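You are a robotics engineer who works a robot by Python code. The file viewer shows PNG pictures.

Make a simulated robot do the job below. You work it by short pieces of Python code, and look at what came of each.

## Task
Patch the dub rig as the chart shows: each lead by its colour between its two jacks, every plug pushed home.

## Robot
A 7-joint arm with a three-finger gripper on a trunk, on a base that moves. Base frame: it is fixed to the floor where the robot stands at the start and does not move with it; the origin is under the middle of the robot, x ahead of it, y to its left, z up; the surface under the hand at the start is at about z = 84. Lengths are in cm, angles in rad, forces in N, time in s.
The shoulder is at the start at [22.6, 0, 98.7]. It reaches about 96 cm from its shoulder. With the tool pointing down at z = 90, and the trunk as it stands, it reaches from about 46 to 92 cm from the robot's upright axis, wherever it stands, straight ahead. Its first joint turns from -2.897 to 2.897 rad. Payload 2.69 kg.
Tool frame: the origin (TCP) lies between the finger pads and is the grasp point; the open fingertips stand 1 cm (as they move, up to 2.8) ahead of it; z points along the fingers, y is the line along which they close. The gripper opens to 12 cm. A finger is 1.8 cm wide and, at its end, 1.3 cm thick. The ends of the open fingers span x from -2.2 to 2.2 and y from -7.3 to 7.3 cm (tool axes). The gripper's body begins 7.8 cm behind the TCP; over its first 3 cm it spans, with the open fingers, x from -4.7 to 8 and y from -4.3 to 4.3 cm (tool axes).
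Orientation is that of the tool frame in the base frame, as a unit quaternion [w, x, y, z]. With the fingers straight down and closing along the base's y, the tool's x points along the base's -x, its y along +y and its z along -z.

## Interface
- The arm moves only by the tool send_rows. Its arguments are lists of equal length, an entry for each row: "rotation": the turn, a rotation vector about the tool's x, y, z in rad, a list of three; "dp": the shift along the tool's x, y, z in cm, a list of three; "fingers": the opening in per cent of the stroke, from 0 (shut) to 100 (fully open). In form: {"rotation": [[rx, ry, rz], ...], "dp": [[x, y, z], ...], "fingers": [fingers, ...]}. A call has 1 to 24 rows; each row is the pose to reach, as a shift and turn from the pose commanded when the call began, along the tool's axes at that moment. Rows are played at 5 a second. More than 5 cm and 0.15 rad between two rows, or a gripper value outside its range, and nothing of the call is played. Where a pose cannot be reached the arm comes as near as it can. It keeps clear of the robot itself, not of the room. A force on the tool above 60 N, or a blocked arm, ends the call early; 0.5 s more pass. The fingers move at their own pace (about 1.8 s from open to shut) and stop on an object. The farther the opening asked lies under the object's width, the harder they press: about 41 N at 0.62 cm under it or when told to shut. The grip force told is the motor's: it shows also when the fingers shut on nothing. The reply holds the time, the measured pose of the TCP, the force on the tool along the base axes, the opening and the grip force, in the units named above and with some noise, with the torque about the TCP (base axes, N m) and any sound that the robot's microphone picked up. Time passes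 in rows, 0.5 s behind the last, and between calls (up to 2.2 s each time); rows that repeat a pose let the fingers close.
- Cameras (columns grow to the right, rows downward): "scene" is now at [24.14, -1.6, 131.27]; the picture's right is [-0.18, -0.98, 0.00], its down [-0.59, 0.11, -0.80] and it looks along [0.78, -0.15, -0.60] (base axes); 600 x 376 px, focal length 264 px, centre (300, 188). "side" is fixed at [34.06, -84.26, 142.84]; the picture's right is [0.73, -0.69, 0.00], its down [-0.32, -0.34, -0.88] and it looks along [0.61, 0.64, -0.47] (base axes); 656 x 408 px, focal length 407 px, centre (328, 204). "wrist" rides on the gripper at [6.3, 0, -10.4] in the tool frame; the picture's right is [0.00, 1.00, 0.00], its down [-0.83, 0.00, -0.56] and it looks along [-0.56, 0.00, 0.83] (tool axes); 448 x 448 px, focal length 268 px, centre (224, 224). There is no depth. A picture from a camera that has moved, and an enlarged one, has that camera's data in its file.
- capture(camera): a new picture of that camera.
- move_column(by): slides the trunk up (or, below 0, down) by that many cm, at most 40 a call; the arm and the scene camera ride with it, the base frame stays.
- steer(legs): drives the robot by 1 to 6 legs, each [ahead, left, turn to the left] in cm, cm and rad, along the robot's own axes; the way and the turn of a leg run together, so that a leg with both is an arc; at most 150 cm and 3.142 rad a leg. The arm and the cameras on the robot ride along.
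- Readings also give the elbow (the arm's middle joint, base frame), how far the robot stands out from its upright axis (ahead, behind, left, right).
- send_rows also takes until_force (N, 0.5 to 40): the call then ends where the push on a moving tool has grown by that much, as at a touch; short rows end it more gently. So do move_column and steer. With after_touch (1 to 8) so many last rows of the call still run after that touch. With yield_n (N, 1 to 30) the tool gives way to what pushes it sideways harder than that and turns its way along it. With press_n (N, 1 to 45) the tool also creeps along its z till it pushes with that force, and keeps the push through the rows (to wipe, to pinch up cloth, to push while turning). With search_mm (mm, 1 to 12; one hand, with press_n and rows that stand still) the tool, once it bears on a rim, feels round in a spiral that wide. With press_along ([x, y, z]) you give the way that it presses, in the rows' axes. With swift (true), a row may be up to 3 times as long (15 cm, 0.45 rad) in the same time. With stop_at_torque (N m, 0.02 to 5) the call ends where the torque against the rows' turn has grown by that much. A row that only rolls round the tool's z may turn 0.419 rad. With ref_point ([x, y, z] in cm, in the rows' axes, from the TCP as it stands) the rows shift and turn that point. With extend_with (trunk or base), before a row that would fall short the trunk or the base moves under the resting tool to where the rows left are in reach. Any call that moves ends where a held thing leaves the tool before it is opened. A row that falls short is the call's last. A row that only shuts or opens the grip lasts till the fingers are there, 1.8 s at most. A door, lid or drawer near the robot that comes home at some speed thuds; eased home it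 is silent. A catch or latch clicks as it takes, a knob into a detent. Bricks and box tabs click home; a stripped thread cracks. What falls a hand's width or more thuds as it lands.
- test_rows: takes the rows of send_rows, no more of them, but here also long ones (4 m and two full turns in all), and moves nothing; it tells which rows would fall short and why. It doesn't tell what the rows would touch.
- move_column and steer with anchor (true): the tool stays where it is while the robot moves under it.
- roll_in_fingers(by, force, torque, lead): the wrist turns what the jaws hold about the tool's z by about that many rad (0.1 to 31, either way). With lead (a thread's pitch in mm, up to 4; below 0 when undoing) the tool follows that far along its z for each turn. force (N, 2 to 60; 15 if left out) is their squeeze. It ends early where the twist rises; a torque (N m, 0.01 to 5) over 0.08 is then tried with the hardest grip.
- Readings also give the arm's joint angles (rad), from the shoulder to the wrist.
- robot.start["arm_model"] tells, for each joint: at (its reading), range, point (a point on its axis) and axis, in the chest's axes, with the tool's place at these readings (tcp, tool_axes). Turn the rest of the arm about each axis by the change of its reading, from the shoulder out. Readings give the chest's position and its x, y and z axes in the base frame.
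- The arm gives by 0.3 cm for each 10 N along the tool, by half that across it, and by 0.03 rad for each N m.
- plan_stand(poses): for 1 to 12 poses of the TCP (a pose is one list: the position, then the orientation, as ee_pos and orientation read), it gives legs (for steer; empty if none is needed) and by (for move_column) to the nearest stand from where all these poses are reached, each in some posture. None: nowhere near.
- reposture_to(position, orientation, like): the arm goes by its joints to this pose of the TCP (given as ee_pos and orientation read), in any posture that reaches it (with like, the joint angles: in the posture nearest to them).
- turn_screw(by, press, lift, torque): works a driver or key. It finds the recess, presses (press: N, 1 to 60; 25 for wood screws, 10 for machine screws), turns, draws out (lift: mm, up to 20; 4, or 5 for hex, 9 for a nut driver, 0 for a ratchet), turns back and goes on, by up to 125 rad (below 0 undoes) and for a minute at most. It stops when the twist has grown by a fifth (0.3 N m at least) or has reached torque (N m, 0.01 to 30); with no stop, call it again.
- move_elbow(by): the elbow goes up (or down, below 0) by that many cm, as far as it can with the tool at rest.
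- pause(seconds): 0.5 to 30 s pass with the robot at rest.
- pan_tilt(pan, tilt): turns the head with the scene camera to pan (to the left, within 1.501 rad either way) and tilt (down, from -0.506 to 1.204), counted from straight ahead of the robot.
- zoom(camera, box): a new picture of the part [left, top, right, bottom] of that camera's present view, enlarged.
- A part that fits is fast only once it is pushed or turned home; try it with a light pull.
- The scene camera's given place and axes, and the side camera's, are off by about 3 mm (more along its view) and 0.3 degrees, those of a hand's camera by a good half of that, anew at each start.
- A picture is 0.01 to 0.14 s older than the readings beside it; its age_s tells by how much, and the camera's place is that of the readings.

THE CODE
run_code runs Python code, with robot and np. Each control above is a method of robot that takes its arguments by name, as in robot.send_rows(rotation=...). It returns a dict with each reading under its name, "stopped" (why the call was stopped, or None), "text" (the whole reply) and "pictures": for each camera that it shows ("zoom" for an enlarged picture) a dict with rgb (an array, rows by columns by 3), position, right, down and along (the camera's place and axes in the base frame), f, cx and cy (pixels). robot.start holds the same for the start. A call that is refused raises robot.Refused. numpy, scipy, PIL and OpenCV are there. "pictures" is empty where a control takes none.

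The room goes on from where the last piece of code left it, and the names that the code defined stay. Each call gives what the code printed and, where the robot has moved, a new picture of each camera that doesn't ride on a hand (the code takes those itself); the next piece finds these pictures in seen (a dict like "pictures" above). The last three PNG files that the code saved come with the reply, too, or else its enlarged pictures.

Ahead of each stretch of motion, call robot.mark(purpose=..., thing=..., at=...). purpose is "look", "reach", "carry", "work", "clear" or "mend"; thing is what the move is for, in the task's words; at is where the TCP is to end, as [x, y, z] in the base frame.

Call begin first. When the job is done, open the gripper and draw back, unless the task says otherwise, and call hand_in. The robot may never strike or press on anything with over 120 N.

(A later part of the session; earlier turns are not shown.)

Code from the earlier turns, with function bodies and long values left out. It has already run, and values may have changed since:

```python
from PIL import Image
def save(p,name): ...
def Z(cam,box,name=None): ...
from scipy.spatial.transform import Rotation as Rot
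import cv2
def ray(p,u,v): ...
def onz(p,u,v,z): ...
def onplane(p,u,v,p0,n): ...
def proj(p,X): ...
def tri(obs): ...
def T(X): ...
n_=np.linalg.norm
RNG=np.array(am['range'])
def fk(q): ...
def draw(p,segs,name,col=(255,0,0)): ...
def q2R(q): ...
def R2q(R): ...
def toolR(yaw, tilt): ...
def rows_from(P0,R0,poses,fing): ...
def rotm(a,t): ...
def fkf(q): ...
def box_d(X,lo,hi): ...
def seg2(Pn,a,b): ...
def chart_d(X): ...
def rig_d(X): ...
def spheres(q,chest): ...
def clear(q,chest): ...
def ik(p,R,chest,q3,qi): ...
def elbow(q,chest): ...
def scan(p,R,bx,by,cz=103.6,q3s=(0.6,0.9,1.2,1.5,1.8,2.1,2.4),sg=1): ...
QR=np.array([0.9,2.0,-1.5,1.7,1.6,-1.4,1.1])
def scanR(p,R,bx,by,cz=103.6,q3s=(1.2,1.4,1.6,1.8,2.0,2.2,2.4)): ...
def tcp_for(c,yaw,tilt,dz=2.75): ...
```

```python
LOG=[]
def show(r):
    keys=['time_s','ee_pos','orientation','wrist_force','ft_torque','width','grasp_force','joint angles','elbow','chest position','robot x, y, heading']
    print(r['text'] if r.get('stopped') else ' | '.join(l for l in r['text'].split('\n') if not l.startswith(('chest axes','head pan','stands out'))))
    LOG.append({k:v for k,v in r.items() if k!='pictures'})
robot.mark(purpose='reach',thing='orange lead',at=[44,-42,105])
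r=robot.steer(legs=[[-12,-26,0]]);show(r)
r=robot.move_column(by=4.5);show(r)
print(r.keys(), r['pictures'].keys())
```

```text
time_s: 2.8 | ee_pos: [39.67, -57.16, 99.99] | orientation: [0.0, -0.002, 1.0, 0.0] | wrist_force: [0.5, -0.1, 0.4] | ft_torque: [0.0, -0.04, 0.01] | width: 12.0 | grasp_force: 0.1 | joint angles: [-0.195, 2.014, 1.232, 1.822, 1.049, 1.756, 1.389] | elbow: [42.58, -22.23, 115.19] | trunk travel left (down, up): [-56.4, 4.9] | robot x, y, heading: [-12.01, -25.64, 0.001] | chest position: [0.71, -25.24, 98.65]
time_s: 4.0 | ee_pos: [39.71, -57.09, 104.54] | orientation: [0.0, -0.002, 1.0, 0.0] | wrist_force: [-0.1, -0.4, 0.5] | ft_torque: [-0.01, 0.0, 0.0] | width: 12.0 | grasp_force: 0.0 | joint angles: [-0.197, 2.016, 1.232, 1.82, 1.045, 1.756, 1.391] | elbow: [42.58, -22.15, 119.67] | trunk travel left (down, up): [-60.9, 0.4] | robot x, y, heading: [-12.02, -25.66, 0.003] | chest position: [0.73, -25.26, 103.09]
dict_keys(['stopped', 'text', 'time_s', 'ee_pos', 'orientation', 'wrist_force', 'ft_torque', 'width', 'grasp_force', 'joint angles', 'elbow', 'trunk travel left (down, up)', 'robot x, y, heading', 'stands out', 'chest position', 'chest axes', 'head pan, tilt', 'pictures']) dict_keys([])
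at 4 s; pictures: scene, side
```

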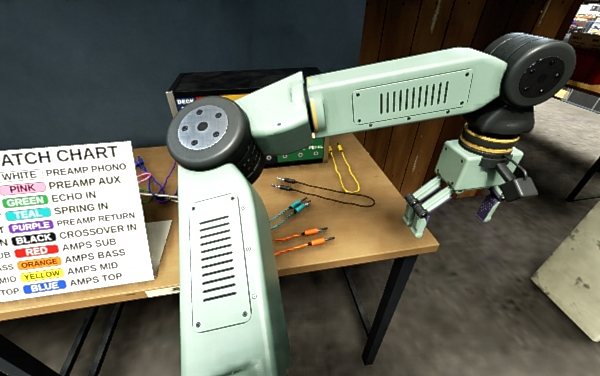

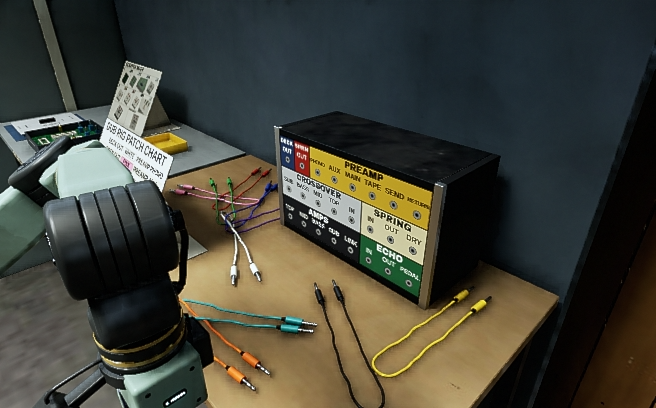

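```python
h1=Z('scene',[0,135,170,305],'z1.png')
h2=Z('scene',[120,140,200,215],'z2.png')
h3=Z('side',[160,160,290,290],'z3.png')
sc=seen['scene']
print([onz(sc,u,v,z) for u,v,z in [(531,277,0),(600,345,0),(575,205,0),(531,277,40)]])
```

```text
[array([  78.91, -177.59,    0.  ]), array([  41.03, -177.68,    0.  ]), array([ 128.48, -268.12,    0.  ]), array([  59.28, -133.13,   40.  ])]
at 4 s; pictures: z1.png, z2.png, z3.png
```

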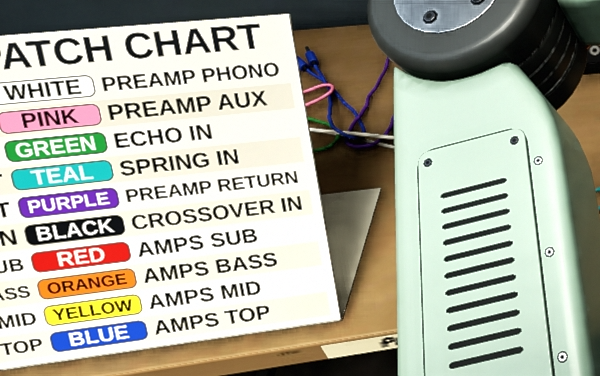

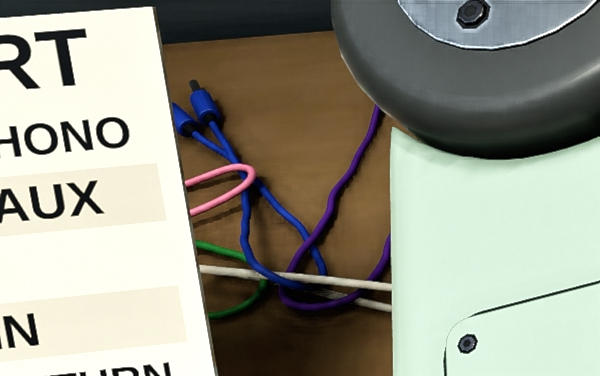

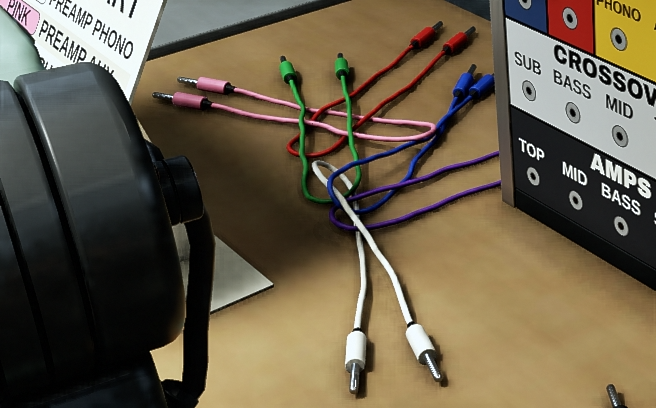

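```python
JACK={}
rows_=[['DECK OUT','SIREN OUT','PREAMP PHONO','PREAMP AUX','PREAMP MAIN','PREAMP TAPE','PREAMP SEND','PREAMP RETURN'],
['CROSSOVER SUB','CROSSOVER BASS','CROSSOVER MID','CROSSOVER TOP','CROSSOVER IN','SPRING IN','SPRING OUT','SPRING DRY'],
['AMPS TOP','AMPS MID','AMPS BASS','AMPS SUB','AMPS LINK','ECHO IN','ECHO OUT','ECHO PEDAL']]
for ri,(z,row) in enumerate(zip((105.0,96.78,88.55),rows_)):
    for ci,nm in enumerate(row): JACK[nm]=np.array([92.56,-8.03-5.595*ci,z])
CHART=dict(white=('DECK OUT','PREAMP PHONO'),pink=('SIREN OUT','PREAMP AUX'),green=('PREAMP SEND','ECHO IN'),teal=('ECHO OUT','SPRING IN'),purple=('SPRING OUT','PREAMP RETURN'),black=('PREAMP MAIN','CROSSOVER IN'),red=('CROSSOVER SUB','AMPS SUB'),orange=('CROSSOVER BASS','AMPS BASS'),yellow=('CROSSOVER MID','AMPS MID'),blue=('CROSSOVER TOP','AMPS TOP'))
pt=np.array([46,-37,104.]);Rt=toolR(-1.7,0.26)
chest=np.array(LOG[-1]['chest position'])
for q3 in (-1.0,-1.1,-1.2,-1.3,-1.4):
    q,e=ik(pt,Rt,chest,q3,QR);print(q,e,elbow(q,chest))
```

```text
[ 1.35  1.88 -1.    2.11  1.98 -2.01  2.57] 3.1402930403243783 [ 21.01 -57.48 115.91]
[ 1.3   1.93 -1.1   2.05  1.97 -2.01  2.55] 0.06499234514972829 [ 22.72 -56.34 117.19]
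[ 1.41  2.15 -1.2   2.05  2.08 -1.79  2.44] 1.9018640807809984e-14 [ 18.8  -53.75 123.87]
[ 1.34  2.16 -1.3   2.    2.07 -1.78  2.42] 2.6627173036406027 [ 20.71 -53.04 124.  ]
[ 1.27  2.16 -1.4   1.94  2.06 -1.77  2.41] 5.465279447983723 [ 22.9  -52.37 123.72]
at 4 s; pictures: none, as the robot has not moved
```

```python
pt=np.array([52,-36,99.]);Rt=toolR(-1.7,0.26)
best=None
for q3 in (-1.2,-1.3,-1.35,-1.4,-1.5):
    q,e=ik(pt,Rt,chest,q3,QR);print(q,round(e,3),elbow(q,chest))
    if q3==-1.35: best=q
robot.mark(purpose='reach',thing='orange lead',at=pt.tolist())
try:
    r=robot.reposture_to(position=pt.tolist(),orientation=R2q(Rt),like=best.tolist());show(r)
except robot.Refused as ex: print('refused',ex)
```

```text
[ 1.15  1.79 -1.2   1.97  1.78 -2.01  2.55] 0.918 [ 28.02 -55.68 112.27]
[ 1.17  1.93 -1.3   1.95  1.85 -1.89  2.52] 0.0 [ 26.87 -54.7  116.55]
[ 1.19  2.01 -1.35  1.95  1.9  -1.81  2.49] 0.0 [ 25.8  -53.95 119.16]
[ 1.21  2.1  -1.4   1.95  1.96 -1.72  2.46] 0.0 [ 24.79 -52.92 121.69]
[ 1.18  2.16 -1.5   1.91  2.   -1.66  2.42] 1.684 [ 25.35 -51.36 123.43]
refused it found no way there; nothing moved
at 4 s; pictures: scene, side
```

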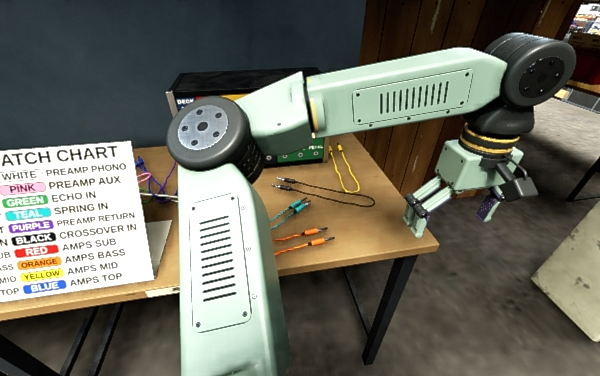

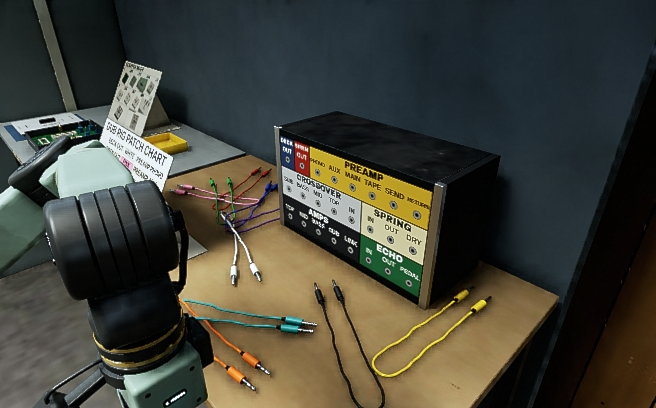

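```python
from scipy.optimize import minimize
qa=np.array(LOG[-1]['joint angles']);qb=best.copy()
HAND=[([0,0,1.],7.5),([0,0,-6.],7.5),([0,0,-11.],6),([6.8,0,-11.],3)]
def table_d(X): return box_d(X,[49.4,-69.8,70],[117,47,84.3])
def path_stats(q0,q1,n=13):
    p0=fkf(q0)[0]+chest;p1=fkf(q1)[0]+chest;dev=0;low=1e9;cl=1e9;L=0;pp=p0
    for t in np.linspace(0,1,n):
        q=q0+(q1-q0)*t;p,R,F=fkf(q);p=p+chest
        u=np.clip((p-p0)@(p1-p0)/max((p1-p0)@(p1-p0),1e-6),0,1);dev=max(dev,n_(p-p0-u*(p1-p0)));low=min(low,p[2]);L+=n_(p-pp);pp=p
        X,r=spheres(q,chest);X=np.vstack([X,[p+R@np.array(c) for c,_ in HAND]]);r=np.r_[r,[x for _,x in HAND]]
        cl=min(cl,(np.minimum(np.minimum(chart_d(X),rig_d(X)),table_d(X))-r).min())
    return dev,min(p0[2],p1[2])-low,cl,L
print('direct',path_stats(qa,qb))
def cost(qm):
    c=0
    for a,b in((qa,qm),(qm,qb)):
        dev,sink,cl,L=path_stats(a,b,9)
        c+=L/30+0.5*n_(b-a)+max(0,dev-15)**2*.1+max(0,sink-2)**2*.1+max(0,6-cl)**2*.2
    return c
res=[]
for s in range(4):
    x0=(qa+qb)/2+np.array([0,-0.5,0,-0.9,0,0,0])*(0.5+0.25*s)
    o=minimize(cost,x0,method='L-BFGS-B',bounds=[(a+.1,b-.1) for a,b in RNG],options=dict(maxiter=60))
    print(o.fun,o.x,fkf(o.x)[0]+chest,np.array(path_stats(qa,o.x)),np.array(path_stats(o.x,qb)));res.append((o.fun,o.x))
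```

```text
direct (np.float64(81.02841904796666), np.float64(-1.4210854715202004e-14), np.float64(5.0930119864714865), np.float64(234.7851479160231))
10.842621315080024 [-0.76  1.37  0.31  1.22  0.    1.    1.72] [ 56.44  -4.66 146.84] [17.14  0.    9.14 81.43] [ 17.96  -0.     3.98 116.45]
10.920757071735622 [-0.68  1.42  0.21  1.1   0.18  1.12  1.89] [ 57.97  -5.67 146.76] [17.58  0.    8.29 81.38] [ 17.95  -0.     4.61 115.22]
10.883271767481652 [-0.69  1.39  0.25  1.14  0.11  1.07  1.86] [ 57.9   -6.03 146.72] [17.52  0.    7.92 81.15] [ 17.9    0.     4.62 115.18]
10.86316554512711 [-0.75  1.39  0.28  1.18  0.06  1.01  1.9 ] [ 57.02  -4.57 147.13] [17.33  0.    9.42 81.91] [ 17.87   0.     4.05 116.25]
at 4 s; pictures: none, as the robot has not moved
```

```python
res=[]
for x0 in ([0.7,1.65,0,0.3,1.5,0,1.9],[0.5,1.6,0.3,0.6,1.4,0.3,1.7],[0.4,1.4,0,0.8,1.5,0,1.9],[0.3,1.6,0,0.3,2.0,0.5,1.9],[0.5,1.7,-0.3,0.3,2.5,0.8,1.9],[0.2,1.2,0,1.0,1.5,0,1.9]):
    o=minimize(cost,np.array(x0),method='L-BFGS-B',bounds=[(a+.1,b-.1) for a,b in RNG],options=dict(maxiter=80))
    print(round(o.fun,2),o.x,fkf(o.x)[0]+chest,np.array(path_stats(qa,o.x)),np.array(path_stats(o.x,qb)));res.append((o.fun,o.x))
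sc=seen['scene']
print('wood wall foot',[onz(sc,u,v,0) for u,v in [(405,198),(440,172),(560,125)]])
```

```text
10.07 [-1.51  0.39  0.55  2.47  0.48 -0.03  1.88] [ 35.6    5.09 124.51] [15.99  1.1   9.47 78.14] [ 16.03   0.    -0.25 101.66]
10.84 [-0.78  1.37  0.32  1.23 -0.01  0.98  1.72] [ 56.2   -4.29 146.94] [17.08  0.    9.58 81.61] [ 17.96  -0.     3.8  116.77]
10.85 [-0.75  1.37  0.3   1.22 -0.    1.    1.89] [ 56.45  -4.68 146.71] [17.21  0.    8.85 81.44] [ 17.93  -0.     4.07 116.12]
12.78 [ 1.35  2.06  0.39  0.13  1.9  -1.54  1.91] [ 37.95 -74.45 154.74] [ 18.26   0.    14.12 108.85] [19.72  0.    6.23 84.31]
10.93 [-0.69  1.42  0.2   1.09  0.19  1.13  1.86] [ 57.98  -5.54 146.81] [17.58  0.    8.49 81.46] [ 17.97  -0.     4.58 115.33]
10.87 [-0.87  1.34  0.38  1.32 -0.12  0.87  1.88] [ 54.7   -2.52 147.29] [16.83  0.   11.4  82.5 ] [ 17.97  -0.     3.08 118.29]
wood wall foot [array([ 160.6 , -140.74,    0.  ]), array([ 190.16, -191.56,    0.  ]), array([ 259.55, -402.63,    0.  ])]
at 4 s; pictures: none, as the robot has not moved
```

```python
def cost2(x):
    c=0;v1,v2=x[:7],x[7:]
    for a,b in ((qa,v1),(v1,v2),(v2,qb)):
        dev,sink,cl,L=path_stats(a,b,7)
        c+=L/30+0.5*n_(b-a)+max(0,dev-15)**2*.1+max(0,sink-2)**2*.1+max(0,5-cl)**2*.2
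    return c
for x0 in ([0.5,1.7,1.3,0.5,0.8,0.3,1.5, 0.9,1.7,-1.3,0.5,1.7,-0.5,2.2],[0.1,1.4,0.9,1.3,1.0,0.6,1.5, 0.8,1.3,-0.6,1.3,1.7,-0.8,2.2]):
    o=minimize(cost2,np.array(x0),method='L-BFGS-B',bounds=[(a+.1,b-.1) for a,b in RNG]*2,options=dict(maxiter=60))
    v1,v2=o.x[:7],o.x[7:]
    print(round(o.fun,2),v1,v2,fkf(v1)[0]+chest,fkf(v2)[0]+chest,np.array([path_stats(qa,v1),path_stats(v1,v2),path_stats(v2,qb)]))
for x0 in ([-1.2,0.5,0.55,2.3,0.48,0,1.88],[0.5,0.5,-0.2,2.2,1.5,0,1.9],[1.2,0.5,-0.4,2.2,2,0,1.9]):
    o=minimize(cost,np.array(x0),method='L-BFGS-B',bounds=[(a+.1,b-.1) for a,b in RNG],options=dict(maxiter=80))
    print(round(o.fun,2),o.x,fkf(o.x)[0]+chest,elbow(o.x,chest),np.array(path_stats(qa,o.x)),np.array(path_stats(o.x,qb)))
```

```text
7.0 [0.02 1.25 0.44 1.53 1.11 1.32 1.62] [ 1.51  0.67 -0.57  2.01  1.95 -1.1   2.2 ] [ 49.52 -63.89 124.51] [ 52.41 -51.22 110.08] [[ 8.39  0.    5.63 30.44]
 [15.51  0.    4.4  54.37]
 [ 7.61  0.96  5.25 31.95]]
7.0 [0.02 1.25 0.44 1.53 1.11 1.32 1.62] [ 1.51  0.68 -0.57  2.    1.96 -1.1   2.19] [ 49.73 -63.89 124.54] [ 52.63 -51.33 110.16] [[ 8.45  0.    5.59 30.62]
 [15.53  0.    4.41 54.28]
 [ 7.71  0.9   5.31 32.04]]
10.09 [-1.44  0.62  0.54  2.37  0.42 -0.09  1.88] [ 39.32   3.71 129.92] [15.64 -2.43 75.46] [16.22  0.56 10.37 78.74] [ 16.53   0.     0.11 106.48]
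12.03 [-1.    0.27  1.28  2.47  2.38 -1.25  1.9 ] [ 33.63 -18.14 114.24] [ 19.33 -18.09  68.69] [17.94  4.78  4.01 80.33] [16.65  0.    2.27 75.5 ]
9.43 [ 2.18  0.34 -0.25  2.47  2.18 -0.25  1.92] [  3.98 -60.36 124.88] [  2.77 -38.16  70.25] [16.43  0.   14.12 90.04] [16.44  1.03  5.18 78.98]
at 4 s; pictures: none, as the robot has not moved
```

```python
robot.mark(purpose='reach',thing='orange lead',at=pt.tolist())
for qv in (v1,v2,qb):
    p,R,F=fkf(qv)
    try:
        r=robot.reposture_to(position=(p+chest).tolist(),orientation=R2q(R),like=qv.tolist());show(r)
        print(np.array(r['joint angles'])-qv)
        if r['stopped'] or n_(np.array(r['joint angles'])-qv)>0.7: break
    except robot.Refused as ex: print('refused',ex);break
```

```text
time_s: 6.7 | ee_pos: [49.61, -63.86, 124.58] | orientation: [-0.321, 0.006, 0.703, -0.634] | wrist_force: [-0.5, -0.1, 1.0] | ft_torque: [0.0, 0.0, 0.01] | width: 12.0 | grasp_force: 0.0 | joint angles: [-0.492, 2.129, 1.592, 1.527, -0.567, 1.019, 2.681] | elbow: [39.41, -13.66, 122.42] | trunk travel left (down, up): [-60.9, 0.4] | robot x, y, heading: [-12.02, -25.66, 0.003] | chest position: [0.74, -25.36, 103.22]
[-0.51  0.88  1.16 -0.   -1.68 -0.3   1.06]
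at 7 s; pictures: scene, side
```

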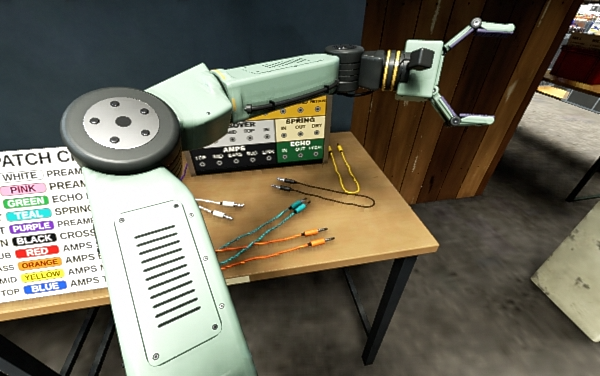

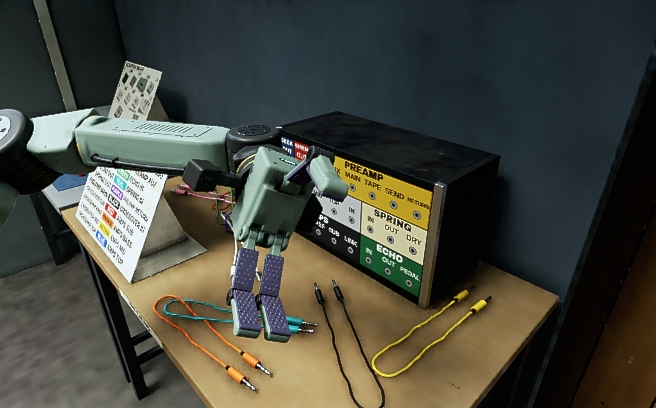

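```python
qc=np.array(LOG[-1]['joint angles']);pc=np.array(LOG[-1]['ee_pos']);Rc=q2R(LOG[-1]['orientation'])
qi=qc.copy()
qb2,_=ik(pt,Rt,chest,-1.4,qb)
for q3 in np.arange(1.4,-1.5,-0.2):
    q,e=ik(pc,Rc,chest,q3,qi);qi=q
    X,rr=spheres(q,chest)
    print(q,round(e,2),elbow(q,chest),round((np.minimum(chart_d(X),table_d(X))-rr).min(),1),np.array(path_stats(q,qb2)))
```

```text
[-0.48  1.95  1.4   1.53 -0.26  0.95  2.47] 0.0 [ 41.81 -12.85 116.81] 19.6 [ 74.3    0.     6.23 214.74]
[-0.43  1.75  1.2   1.53  0.11  0.93  2.22] 0.0 [ 44.15 -13.68 110.66] 16.6 [ 70.66  -0.     5.36 200.04]
[-0.34  1.57  1.    1.53  0.45  0.99  1.99] 0.0 [ 45.69 -16.17 104.98] 13.8 [ 67.98   0.     4.52 187.28]
[-0.22  1.43  0.8   1.53  0.73  1.09  1.81] 0.0 [ 46.38 -19.78 100.35] 9.6 [ 65.26   0.     4.39 176.54]
[-0.09  1.32  0.6   1.53  0.96  1.21  1.69] 0.0 [ 46.35 -23.95  96.95] 6.9 [ 62.55  -0.     4.84 167.37]
[0.05 1.25 0.4  1.53 1.14 1.35 1.61] 0.0 [ 45.78 -28.29  94.67] 5.5 [ 59.88   0.     5.45 159.34]
[0.19 1.2  0.2  1.53 1.3  1.48 1.56] 0.0 [ 44.78 -32.64  93.38] 5.5 [ 57.27  -0.     4.02 152.12]
[0.34 1.19 0.   1.53 1.44 1.62 1.53] 0.0 [ 43.44 -36.91  92.96] 5.4 [ 54.7   -0.     3.41 145.5 ]
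[ 0.49  1.2  -0.2   1.53  1.59  1.76  1.52] 0.0 [ 41.79 -41.06  93.38] 6.1 [ 52.19   0.     3.64 139.37]
[ 0.64  1.25 -0.4   1.53  1.74  1.9   1.54] 0.0 [ 39.81 -45.06  94.67] 7.8 [ 49.77  -0.     4.52 133.68]
[ 0.78  1.3  -0.6   1.55  1.91  2.01  1.58] 1.15 [ 37.24 -48.87  96.13] 10.2 [ 47.13  -0.     5.82 127.52]
[ 0.95  1.32 -0.8   1.59  2.06  2.01  1.68] 5.45 [ 33.55 -52.54  96.49] 13.0 [ 43.57  -0.     6.23 119.45]
[ 1.09  1.4  -1.    1.6   2.26  2.01  1.83] 9.57 [ 29.79 -55.71  98.86] 17.4 [ 40.32  -0.     6.23 112.87]
[ 1.11  1.69 -1.2   1.33  2.72  2.01  2.12] 12.87 [ 29.67 -55.61 108.48] 23.8 [ 40.22  -0.     6.23 113.66]
[ 0.38  1.93 -1.4   0.03  2.86  1.93  2.29] 12.28 [ 43.09 -34.42 116.4 ] 25.2 [ 46.31   0.     6.23 130.72]
at 7 s; pictures: none, as the robot has not moved
```

```python
def variants(qv,q3s):
    p,R,F=fkf(qv);out=[];qi=qv.copy()
    for q3 in q3s:
        q,e=ik(p+chest,R,chest,q3,qi)
        if e<0.2: out.append(q);qi=q
    return out
# option 1: elbow down first, then straight to a right-elbow pose
qd=[ik(pc,Rc,chest,q3,np.array([0.19,1.2,0.2,1.53,1.3,1.48,1.56]))[0] for q3 in (0.3,0.0)]
def cost3(x,starts):
    c=0
    for a in starts:
        dev,sink,cl,L=path_stats(a,x,9);c+=(L/30+max(0,dev-14)**2*.1+max(0,sink-2)**2*.1+max(0,5-cl)**2*.2)/len(starts)
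    dev,sink,cl,L=path_stats(x,qb2,9);c+=L/30+max(0,dev-16)**2*.1+max(0,sink-2)**2*.1+max(0,5-cl)**2*.2
    return c+20*max(0,min(x[1]-2.1,0)*min(-x[2]-2.3,0))
for x0 in ([0.8,1.8,-2.3,0.5,2.0,-0.3,2.0],[1.2,2.1,-1.5,1.2,1.5,0.5,2.0],[1.0,2.1,-1.8,1.0,1.0,-0.5,2.0]):
    o=minimize(cost3,np.array(x0),args=(qd,),method='L-BFGS-B',bounds=[(a+.05,b-.05) for a,b in RNG],options=dict(maxiter=50))
    print(round(o.fun,2),o.x,fkf(o.x)[0]+chest,np.array(path_stats(qd[0],o.x)),np.array(path_stats(o.x,qb2)))
```

```text
4.1 [ 1.38  2.1  -0.75  0.67  2.39 -1.2   2.  ] [ 57.33 -61.54 151.94] [13.79  0.    5.37 61.11] [11.84  0.    6.23 65.25]
4.05 [ 1.45  2.1  -0.92  0.81  2.81 -1.17  2.  ] [ 57.13 -55.15 151.18] [14.05  0.    5.37 64.35] [10.31  0.    6.23 60.79]
4.07 [ 1.29  2.1  -0.81  0.69  2.51 -1.27  2.  ] [ 60.38 -54.13 150.28] [14.18  0.    5.37 65.18] [10.38  0.    6.23 60.17]
at 7 s; pictures: none, as the robot has not moved
```

```python
cands=[np.array([1.2,2.1,-1.5,1.6,1.9,-1.2,2.3]),np.array([1.1,2.05,-1.8,1.1,2.0,-0.7,2.2]),np.array([1.0,1.95,-2.1,0.7,2.2,-0.4,2.2])]
for qv in cands:
    p,R,F=fkf(qv);print(p+chest,R[:,2],np.array(path_stats(qc,qv)),np.array(path_stats(qd[0],qv)),np.array(path_stats(qv,qb2)))
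robot.mark(purpose='reach',thing='orange lead',at=pt.tolist())
for qv in cands:
    p,R,F=fkf(qv)
    try:
        r=robot.reposture_to(position=(p+chest).tolist(),orientation=R2q(R),like=qv.tolist());show(r);print(np.array(r['joint angles'])-qv);break
    except robot.Refused as ex: print('refused',ex)
```

```text
[ 69.57 -40.6  103.86] [ 0.45 -0.   -0.9 ] [ 77.42   0.     9.94 227.65] [ 55.36  -0.     5.37 143.03] [ 1.56  0.    6.23 19.15]
[ 82.54 -59.64 107.25] [ 0.78 -0.1  -0.62] [ 74.36   0.     2.77 226.97] [ 52.22  -0.    -4.67 133.73] [ 6.76  0.35  3.34 42.53]
[ 83.31 -77.94 106.61] [ 0.84 -0.37 -0.41] [ 70.39   0.     1.93 226.28] [ 51.17   0.    -4.91 132.8 ] [12.32  2.17  4.1  60.46]
time_s: 17.2 | ee_pos: [69.59, -40.53, 103.93] | orientation: [0.138, 0.772, 0.594, 0.181] | wrist_force: [0.2, -0.6, -0.3] | ft_torque: [0.02, 0.01, 0.04] | width: 12.0 | grasp_force: 0.1 | joint angles: [1.199, 2.044, -1.45, 1.599, 1.845, -1.253, 2.311] | elbow: [25.43, -53.53, 119.85] | trunk travel left (down, up): [-60.9, 0.4] | robot x, y, heading: [-12.02, -25.66, 0.003] | chest position: [0.76, -25.11, 103.31]
[-0.   -0.06  0.05 -0.   -0.05 -0.05  0.01]
at 17 s; pictures: scene, side
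```

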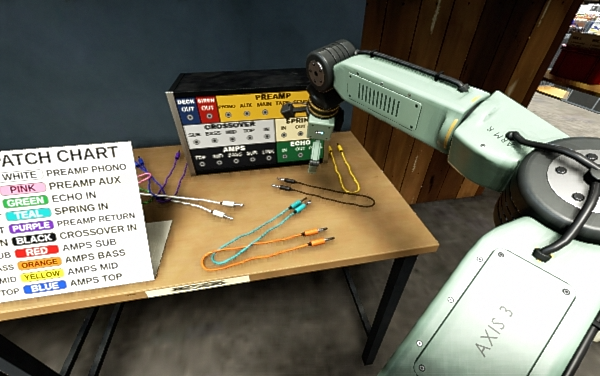

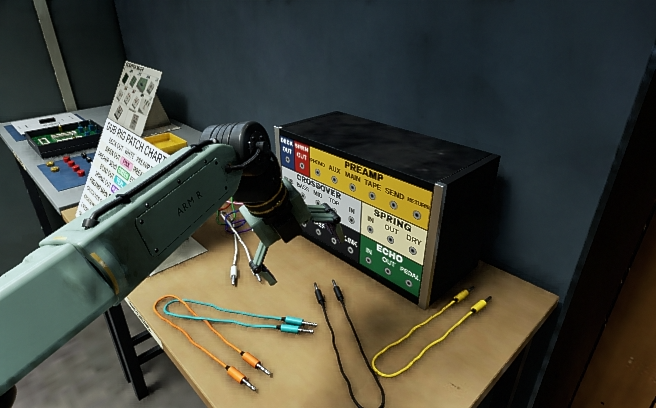

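```python
k1=Z('scene',[165,70,345,180],'z1.png')
k2=Z('scene',[115,140,215,205],'z2.png')
k3=Z('scene',[260,170,380,255],'z3.png')
draw(k1,[[v] for v in JACK.values()],'z1.png')
```

```text
at 17 s; pictures: z2.png, z3.png, z1.png
```

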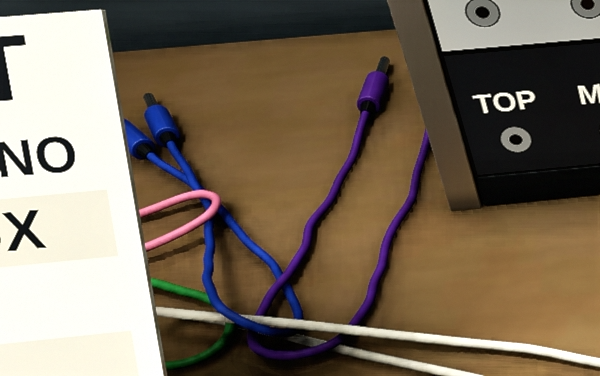

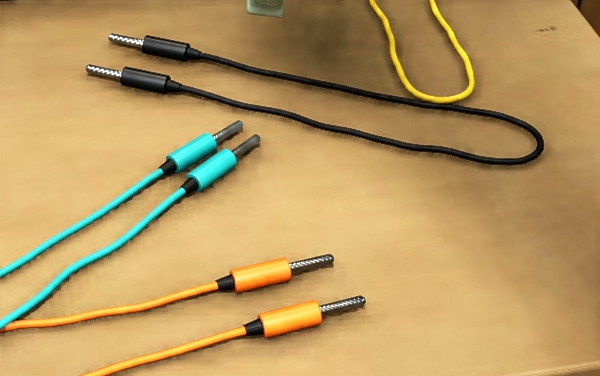

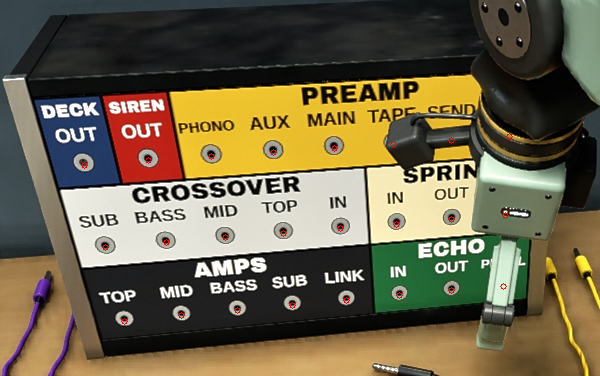

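```python
from scipy.interpolate import CubicSpline, PchipInterpolator
TH=0.262; TABLE=84.2
def cur():
    s=LOG[-1];return np.array(s['ee_pos'],float),q2R(s['orientation'])
def brief(r):
    LOG.append({k:v for k,v in r.items() if k!='pictures'})
    std=('time_s','ee_pos','orientation','wrist_force','ft_torque','width','grasp_force','joint angles','elbow','trunk travel','robot x','stands out','chest','head pan')
    ex=[l for l in r['text'].split('\n') if not l.startswith(std)]
    q=np.array(r['joint angles']);c=np.array(r['chest position'])
    print('t',r['time_s'],'p',r['ee_pos'],'ytr',np.round(ytr(q2R(r['orientation'])),3).tolist(),'F',r['wrist_force'],'T',r['ft_torque'],'w',r['width'],r['grasp_force'],'\n   q',q,'elbow',r['elbow'],'cz',c[2],'clr',np.round(clear(q,c),1),ex if ex else '', 'STOP:'+str(r['stopped']) if r['stopped'] else '')
    return r
def tR(yaw,tilt,roll=0.):
    f=np.array([np.cos(yaw),np.sin(yaw),0]);return Rot.from_rotvec(f*roll).as_matrix()@toolR(yaw,tilt)
def ytr(R):
    e=Rot.from_matrix(R@np.diag([-1.,1,-1])).as_euler('ZXY');return np.array([e[0],-e[2],e[1]])
def make_path(wps,vmax=3.6,wmax=0.135,P=None,A=None,f0=None,ease=True):
    # wps: list of (pos,(yaw,tilt,roll),opening cm); yaw is unwrapped by the caller
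    if P is None: P,R=cur();A=ytr(R)
    A=np.array(A,float)
    if f0 is None: f0=FCMD
    K=[np.r_[P,A,f0]]+[np.r_[p,a,f] for p,a,f in wps];K=np.array(K,float)
    d=np.maximum(np.maximum(n_(np.diff(K[:,:3],axis=0),axis=1)/vmax,n_(np.diff(K[:,3:6],axis=0),axis=1)/wmax),1e-3);s=np.r_[0,np.cumsum(d)]
    sp=PchipInterpolator(s,K,axis=0);ss=np.linspace(0,s[-1],600);D=sp(ss)
    Rs=Rot.from_matrix(np.array([tR(*a) for a in D[:,3:6]]))
    dl=np.maximum(n_(np.diff(D[:,:3],axis=0),axis=1)/vmax,(Rs[:-1].inv()*Rs[1:]).magnitude()/wmax)+1e-9;L=np.r_[0,np.cumsum(dl)]
    T=L[-1];ta=2.0 if ease else 0.
    N=max(int(np.ceil(T+ta)),2);t=np.linspace(0,N,2001)
    v=np.minimum(1,np.minimum(t,N-t)/max(ta,1e-6)+1e-6);u=np.cumsum(v);u=(u-u[0])/(u[-1]-u[0])
    si=np.interp(np.interp(np.arange(1,N+1),t,u)*T,L,ss);D=sp(si)
    return [(x[:3],tR(*x[3:6])) for x in D],np.clip(D[:,6]/12*100,0,100)
FCMD=12.0
def play(poses,fing,**kw):
    global FCMD
    P,R=cur();i=0
    nc=int(np.ceil(len(poses)/24));per=int(np.ceil(len(poses)/nc))
    while i<len(poses):
        j=min(i+per,len(poses))
        r=robot.send_rows(**rows_from(P,R,poses[i:j],fing[i:j]),**kw);brief(r);FCMD=float(fing[j-1])*0.12
        if r['stopped'] or 'short' in r['text']: return r
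        P,R=poses[j-1];i=j
    return r
def test(poses,fing):
    P,R=cur();k=np.unique(np.round(np.linspace(0,len(poses)-1,min(24,len(poses)))).astype(int))
    return robot.test_rows(**rows_from(P,R,[poses[i] for i in k],[fing[i] for i in k]))['text']
def go(wps,vmax=3.6,wmax=0.135,A=None,**kw):
    P,R=cur();a=ytr(R)
    if A is not None: a[0]+=2*np.pi*np.round((A-a[0])/(2*np.pi))
    poses,fing=make_path(wps,vmax,wmax,P,a);t=test(poses,fing)
    if 'would fall short:' in t and 'none' not in t[:30]: print('TEST',t);return None
    return play(poses,fing,**kw)
print(ytr(tR(1.,.3,.1)),ytr(cur()[1]))
def grasp_tcp(sh,yaw,tilt=TH,fwd=None):
    # TCP for a plug whose shoulder (front of the barrel) is at sh on the table
    f=np.array([np.cos(yaw),np.sin(yaw),0])
    if fwd is None: fwd=2.2*np.cos(tilt)+2.8*np.sin(tilt)+0.33
    p=np.array([sh[0],sh[1],0])-f*fwd;p[2]=TABLE+2.2*np.sin(tilt)+2.8*np.cos(tilt);return p
sh=np.array([55.75,-40.8]);yaw=-1.44
g=grasp_tcp(sh,yaw);hov=g+[0,0,4.5]
poses,fing=make_path([(hov+[3,0,6],(yaw+0.0,TH,0),4.5),(hov,(yaw,TH,0),3.3)]);print(len(poses),test(poses,fing),g)
```

```text
[1.  0.3 0.1] [-1.86 -0.13  0.44]
10 every row is in reach [ 55.34 -37.65  87.47]
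at 17 s; pictures: scene, side
```

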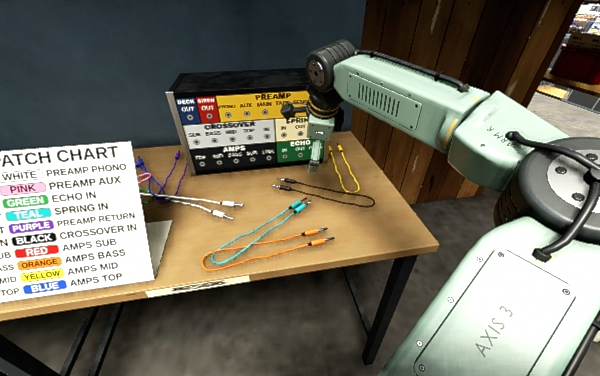

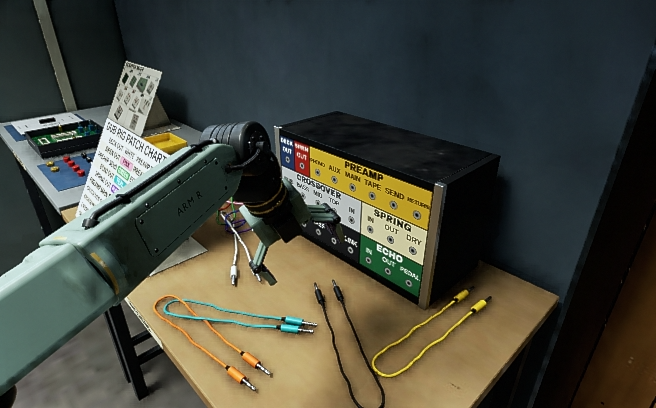

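```python
def go(wps,vmax=3.6,wmax=0.135,A=None,**kw):
    P,R=cur();a=ytr(R)
    if A is not None: a[0]+=2*np.pi*np.round((A-a[0])/(2*np.pi))
    poses,fing=make_path(wps,vmax,wmax,P,a);t=test(poses,fing)
    if 'every row' not in t: print('TEST',t);return None
    return play(poses,fing,**kw)
def cap(c): return robot.capture(camera=c)['pictures'][c]
def zoom_at(cam,X,half,name=None):
    p=cap(cam);u,v=proj(p,X);H,W=p['rgb'].shape[:2];hw=half;hh=half*H/W
    u=np.clip(u,hw,W-hw);v=np.clip(v,hh,H-hh)
    return Z(cam,[float(u-hw),float(v-hh),float(u+hw),float(v+hh)],name)
robot.mark(purpose='reach',thing='orange lead',at=g.tolist())
r=go([(hov+[3,0,6],(yaw,TH,0),3.5),(hov,(yaw,TH,0),2.4)])
w=cap('wrist');save(w,'z1.png')
wz=zoom_at('wrist',[55.7,-40.5,85],75,'z2.png')
sz=zoom_at('scene',[55.7,-39,87],50,'z3.png')
```

```text
t 19.6 p [55.24, -37.56, 91.89] ytr [-1.443, 0.266, 0.004] F [0.2, -0.4, 0.5] T [0.01, -0.04, 0.0] w 2.44 0.0 
   q [ 1.18  1.89 -1.47  1.98  1.69 -1.7   2.25] elbow [27.2, -55.1, 114.75] cz 103.32 clr [26.7 31.7] ["joints allow a turn about the tool's z of: [0.698, -5.236]"]
at 20 s; pictures: scene, side, z1.png, z2.png, z3.png
```

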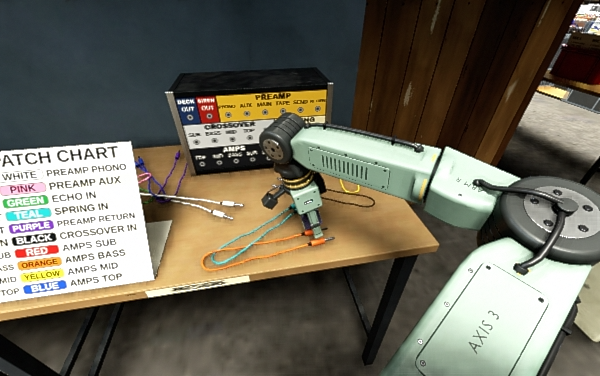

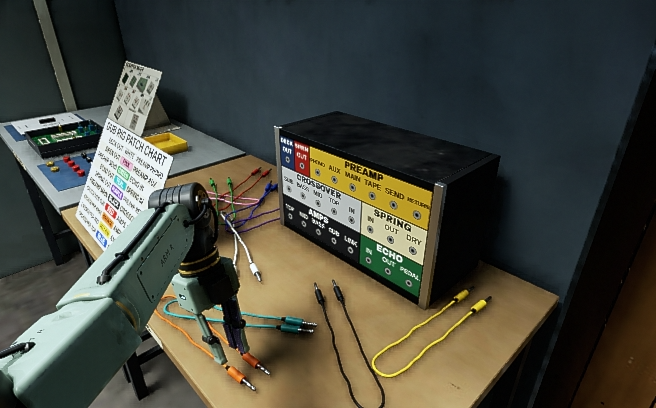

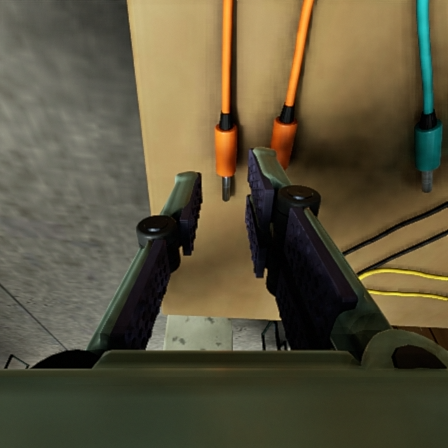

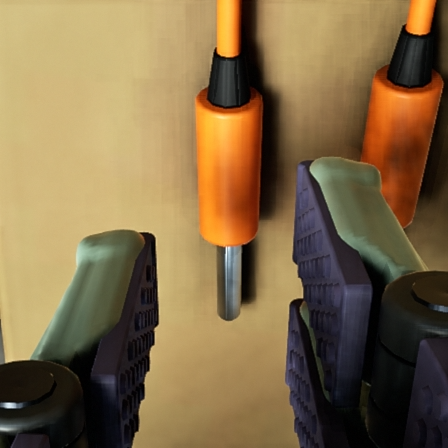

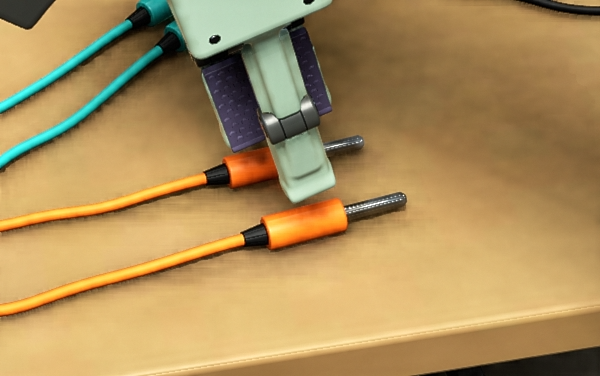

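```python
from scipy.ndimage import map_coordinates, gaussian_filter
def circ(c,d,r,n=32):
    a=np.cross(d,[0,0,1.]);a/=n_(a);b=np.cross(a,d);t=np.linspace(0,2*np.pi,n,endpoint=False)
    return c+r*(np.cos(t)[:,None]*a+np.sin(t)[:,None]*b)
def hull(p,pts):
    uv=proj(p,pts).astype(np.float32);return cv2.convexHull(uv).reshape(-1,2).astype(float)
LP=2.8
def plug_hulls(p,sh,d,r,Lb=3.5):
    bar=hull(p,np.vstack([circ(sh-d*0.1,d,r),circ(sh-d*(Lb-0.1),d,r),circ(sh,d,r-0.1),circ(sh-d*Lb,d,r-0.1)]))
    pin=hull(p,np.vstack([circ(sh,d,.315),circ(sh+d*(LP-.315),d,.315),circ(sh+d*(LP-.15),d,.27),circ(sh+d*(LP-.04),d,.15),[sh+d*LP]]))
    return bar,pin
def resample(h,n):
    h=np.vstack([h,h[:1]]);s=np.r_[0,np.cumsum(n_(np.diff(h,axis=0),axis=1))];t=(np.arange(n)+.5)/n*s[-1]
    f=lambda t:np.stack([np.interp(t%s[-1],s,h[:,0]),np.interp(t%s[-1],s,h[:,1])],1)
    P=f(t);T=f(t+1)-f(t-1);T/=n_(T,axis=1)[:,None]+1e-9;N=np.stack([T[:,1],-T[:,0]],1)
    if np.mean(np.sum(N*(P-P.mean(0)),1))<0:N=-N
    return P,N
def overlay(p,hs,name,scale=1,pts=()):
    im=np.ascontiguousarray(np.asarray(p['rgb']).astype(np.uint8)).copy()
    if scale!=1: im=cv2.resize(im,None,fx=scale,fy=scale,interpolation=cv2.INTER_CUBIC)
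    for h in hs:
        for q in resample(h,50)[0]: cv2.circle(im,tuple(int(round(x*scale-0.5)) for x in q),0,(255,0,255),1)
    for X in pts:
        u,v=np.round(proj(p,X)*scale-0.5).astype(int);cv2.drawMarker(im,(int(u),int(v)),(0,255,0),cv2.MARKER_CROSS,9,1)
    if name: Image.fromarray(im).save(name)
    return im
def feat(p,sig):
    lab=cv2.cvtColor(np.asarray(p['rgb']).astype(np.uint8),cv2.COLOR_RGB2LAB).astype(float)*[0.5,1.5,1.5]
    return np.stack([gaussian_filter(lab[...,i],sig) for i in range(3)])
def samp(Fe,P): return np.stack([map_coordinates(f,[P[:,1]-.5,P[:,0]-.5],order=1,mode='nearest') for f in Fe],1)
def edge_score(Fe,h,n,dl,excl=None):
    P,N=resample(h,n);s=n_(samp(Fe,P+N*dl)-samp(Fe,P-N*dl),axis=1);s=np.sqrt(s+4)
    if excl is not None:
        k=np.array([cv2.pointPolygonTest(excl.astype(np.float32),(float(a),float(b)),False)<0 for a,b in P]);s=s[k] if k.any() else s
    return s.mean()
def dvec(yaw,pitch=0.): return np.array([np.cos(yaw)*np.cos(pitch),np.sin(yaw)*np.cos(pitch),np.sin(pitch)])
def fit_table(p,sh,yaw,r,Lb=3.5,free=False,z=None,span=0.5):
    x=np.r_[sh[0],sh[1],yaw*3,r,Lb]
    ppc=p['f']/n_(np.r_[sh[:2],85]-p['position'])
    for sig in (0.1*ppc,0.04*ppc):
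        Fe=feat(p,sig)
        def c(y):
            rr,L=(y[3],y[4]) if free else (r,Lb)
            b,pn=plug_hulls(p,np.r_[y[0],y[1],TABLE+r if z is None else z],dvec(y[2]/3),rr,L)
            return -edge_score(Fe,b,70,sig*1.2)-0.5*edge_score(Fe,pn,40,sig*1.2,b)
        k=5 if free else 3
        starts=[x[:k]]
        if sig>0.05*ppc and span:
            G=[x[:k]+np.r_[a,b,cc,0,0][:k] for a in np.linspace(-span,span,5) for b in np.linspace(-span,span,5) for cc in (-.3,0,.3)]
            starts=sorted(G,key=c)[:2]
        os_=[minimize(c,s,method='Nelder-Mead',options=dict(initial_simplex=np.vstack([s,s+np.eye(k)*sig/ppc*1.5]),xatol=3e-3,fatol=1e-3)) for s in starts]
        o=min(os_,key=lambda o:o.fun);x[:k]=o.x
    return np.r_[x[:2],TABLE+r if z is None else z],x[2]/3,x[3],x[4],-o.fun
s1,y1,r1,L1,sc1=fit_table(wz,sh,yaw,0.75,free=True);print(s1,y1,r1,L1,sc1)
overlay(wz,plug_hulls(wz,s1,dvec(y1),r1,L1),'z1.png')
s2,y2,r2,L2,sc2=fit_table(sz,sh,yaw,0.75,free=True);print(s2,y2,r2,L2,sc2)
overlay(sz,plug_hulls(sz,s2,dvec(y2),r2,L2),'z2.png')
P,R=cur()
for nm,(u,v),xx in [('rear',(300,161),2.2),('thumb',(155,234),0.9),('front',(290,300),-0.4),('rearout',(378,166),2.2),('thumbout',(80,241),0.9)]:
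    print(nm,R.T@(onplane(wz,u,v,P+R[:,0]*xx,R[:,0])-P))
print(R.T@(wz['position']-P))
```

```text
[ 55.86 -40.74  84.95] -1.435413821476237 0.6971332505708779 4.028086138863305 9.82590197452956
[ 55.79 -40.94  84.95] -1.442427433209738 0.6866389900400165 3.256002442548021 9.45551863027765
rear [2.2  1.23 2.03]
thumb [ 0.9  -1.12  2.2 ]
front [-0.4   1.22  2.33]
rearout [2.2  2.42 1.8 ]
thumbout [ 0.9  -2.33  1.9 ]
[  6.23   0.01 -10.4 ]
at 20 s; pictures: z1.png, z2.png
```

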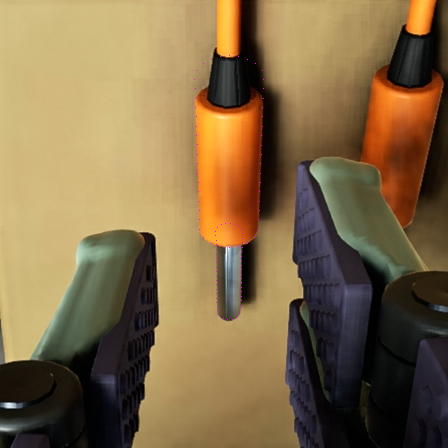

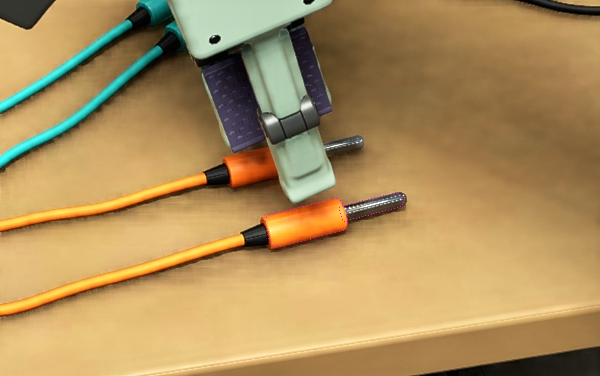

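```python
s1,y1,r1,L1,sc1=fit_table(wz,s1,y1,0.71,Lb=3.3);print(s1,y1)
g=grasp_tcp(s1,y1,fwd=3.05)
robot.mark(purpose='reach',thing='orange lead',at=g.tolist())
R=tR(y1,TH)
P,_=cur()
poses=[(np.r_[g[:2]*t+P[:2]*(1-t),z],R) for t,z in [(0.6,90.6),(1,89.0),(1,88.0),(1,87.7),(1,87.5),(1,87.3),(1,87.1),(1,86.9),(1,86.7),(1,86.5)]]
r=play(poses,[20]*len(poses),until_force=2.5)
wz=zoom_at('wrist',[55.7,-40.0,85],75,'z1.png')
sz=zoom_at('scene',[55.7,-39,86],40,'z2.png')
dz=zoom_at('side',[55.7,-39,86],55,'z3.png')
```

```text
[ 55.86 -40.76  84.91] -1.4347136498410418
t 22.7 p [55.53, -37.78, 87.29] ytr [-1.435, 0.263, 0.003] F [-0.1, -0.5, 0.1] T [0.0, -0.01, 0.0] w 2.44 0.0 
   q [ 1.17  1.83 -1.55  2.    1.61 -1.65  2.26] elbow [27.55, -55.55, 112.23] cz 103.3 clr [26.2 31.3] ["joints allow a turn about the tool's z of: [0.698, -5.236]", "stopped in row 8: the force on the tool changed by as much as was asked; the commanded pose now lies on the row's line, as far along as the tool got"] STOP:stopped in row 8: the force on the tool changed by as much as was asked; the commanded pose now lies on the row's line, as far along as the tool got
at 23 s; pictures: scene, side, z1.png, z2.png, z3.png
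```

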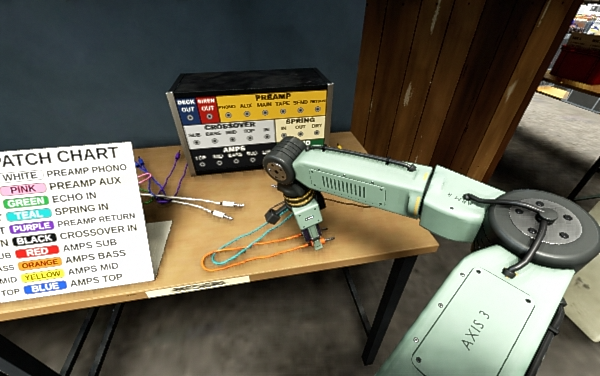

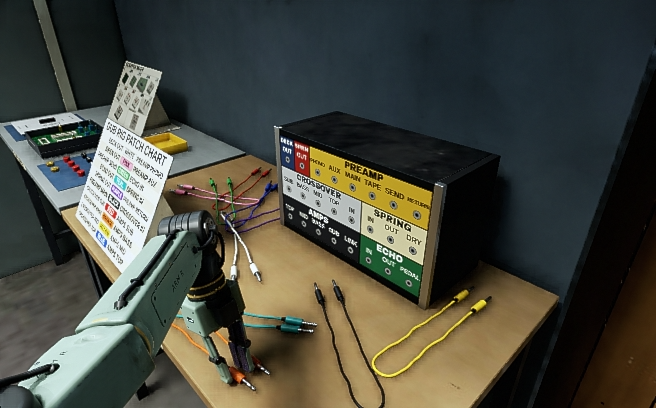

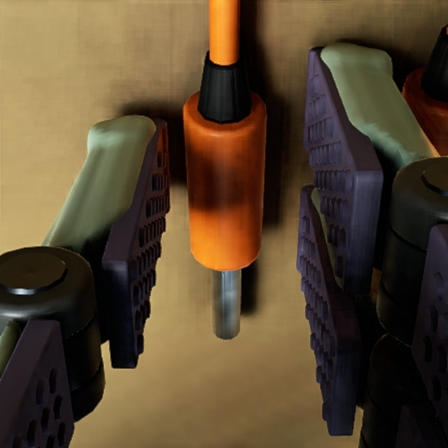

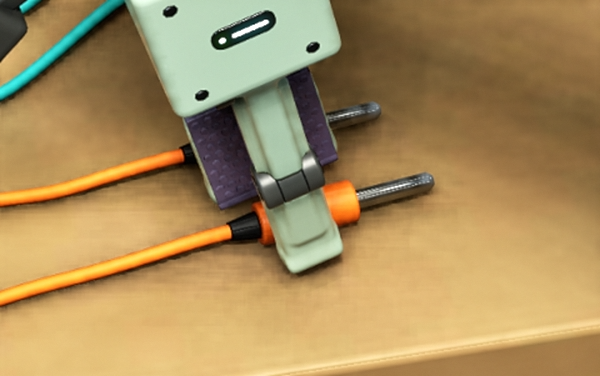

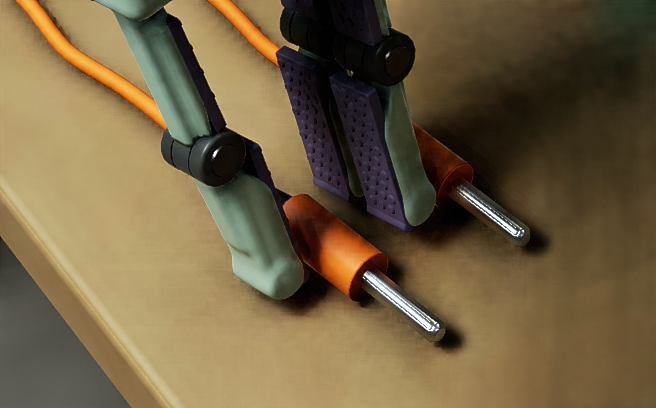

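```python
for z in (84.6,84.75,84.9,85.05):
    print(z,[np.round(fit_table(p_,s1,y1,0.70,Lb=3.3,z=z,span=0.2)[0][:2],2) for p_ in (wz,sz,dz)])
ZG15=87.29
robot.mark(purpose='reach',thing='orange lead',at=cur()[0].tolist())
r=brief(robot.send_rows(rotation=[[0,0,0]]*2,dp=[[0,0,0]]*2,fingers=[0,0]));FCMD=0.
wz2=zoom_at('wrist',[55.7,-40.0,85],75,'z1.png')
sz2=zoom_at('scene',[55.7,-39,86],40,'z2.png')
dz2=zoom_at('side',[55.7,-39,86],55,'z3.png')
```

```text
84.6 [array([ 55.89, -41.11]), array([ 56.07, -41.03]), array([ 55.77, -40.71])]
84.75 [array([ 55.87, -40.94]), array([ 55.94, -40.99]), array([ 55.71, -40.83])]
84.9 [array([ 55.84, -40.76]), array([ 55.81, -40.95]), array([ 55.65, -40.94])]
85.05 [array([ 55.82, -40.58]), array([ 55.68, -40.91]), array([ 55.6 , -41.06])]
t 23.8 p [55.53, -37.79, 87.31] ytr [-1.435, 0.26, -0.002] F [0.2, -1.3, -0.5] T [0.03, 0.0, 0.02] w 1.42 41.1 
   q [ 1.17  1.82 -1.55  1.99  1.61 -1.65  2.26] elbow [27.43, -55.79, 112.35] cz 103.3 clr [26.2 31.1] ['mean force: [0.07, -0.02, -0.07]', "joints allow a turn about the tool's z of: [0.698, -5.236]"]
at 24 s; pictures: scene, side, z1.png, z2.png, z3.png
```

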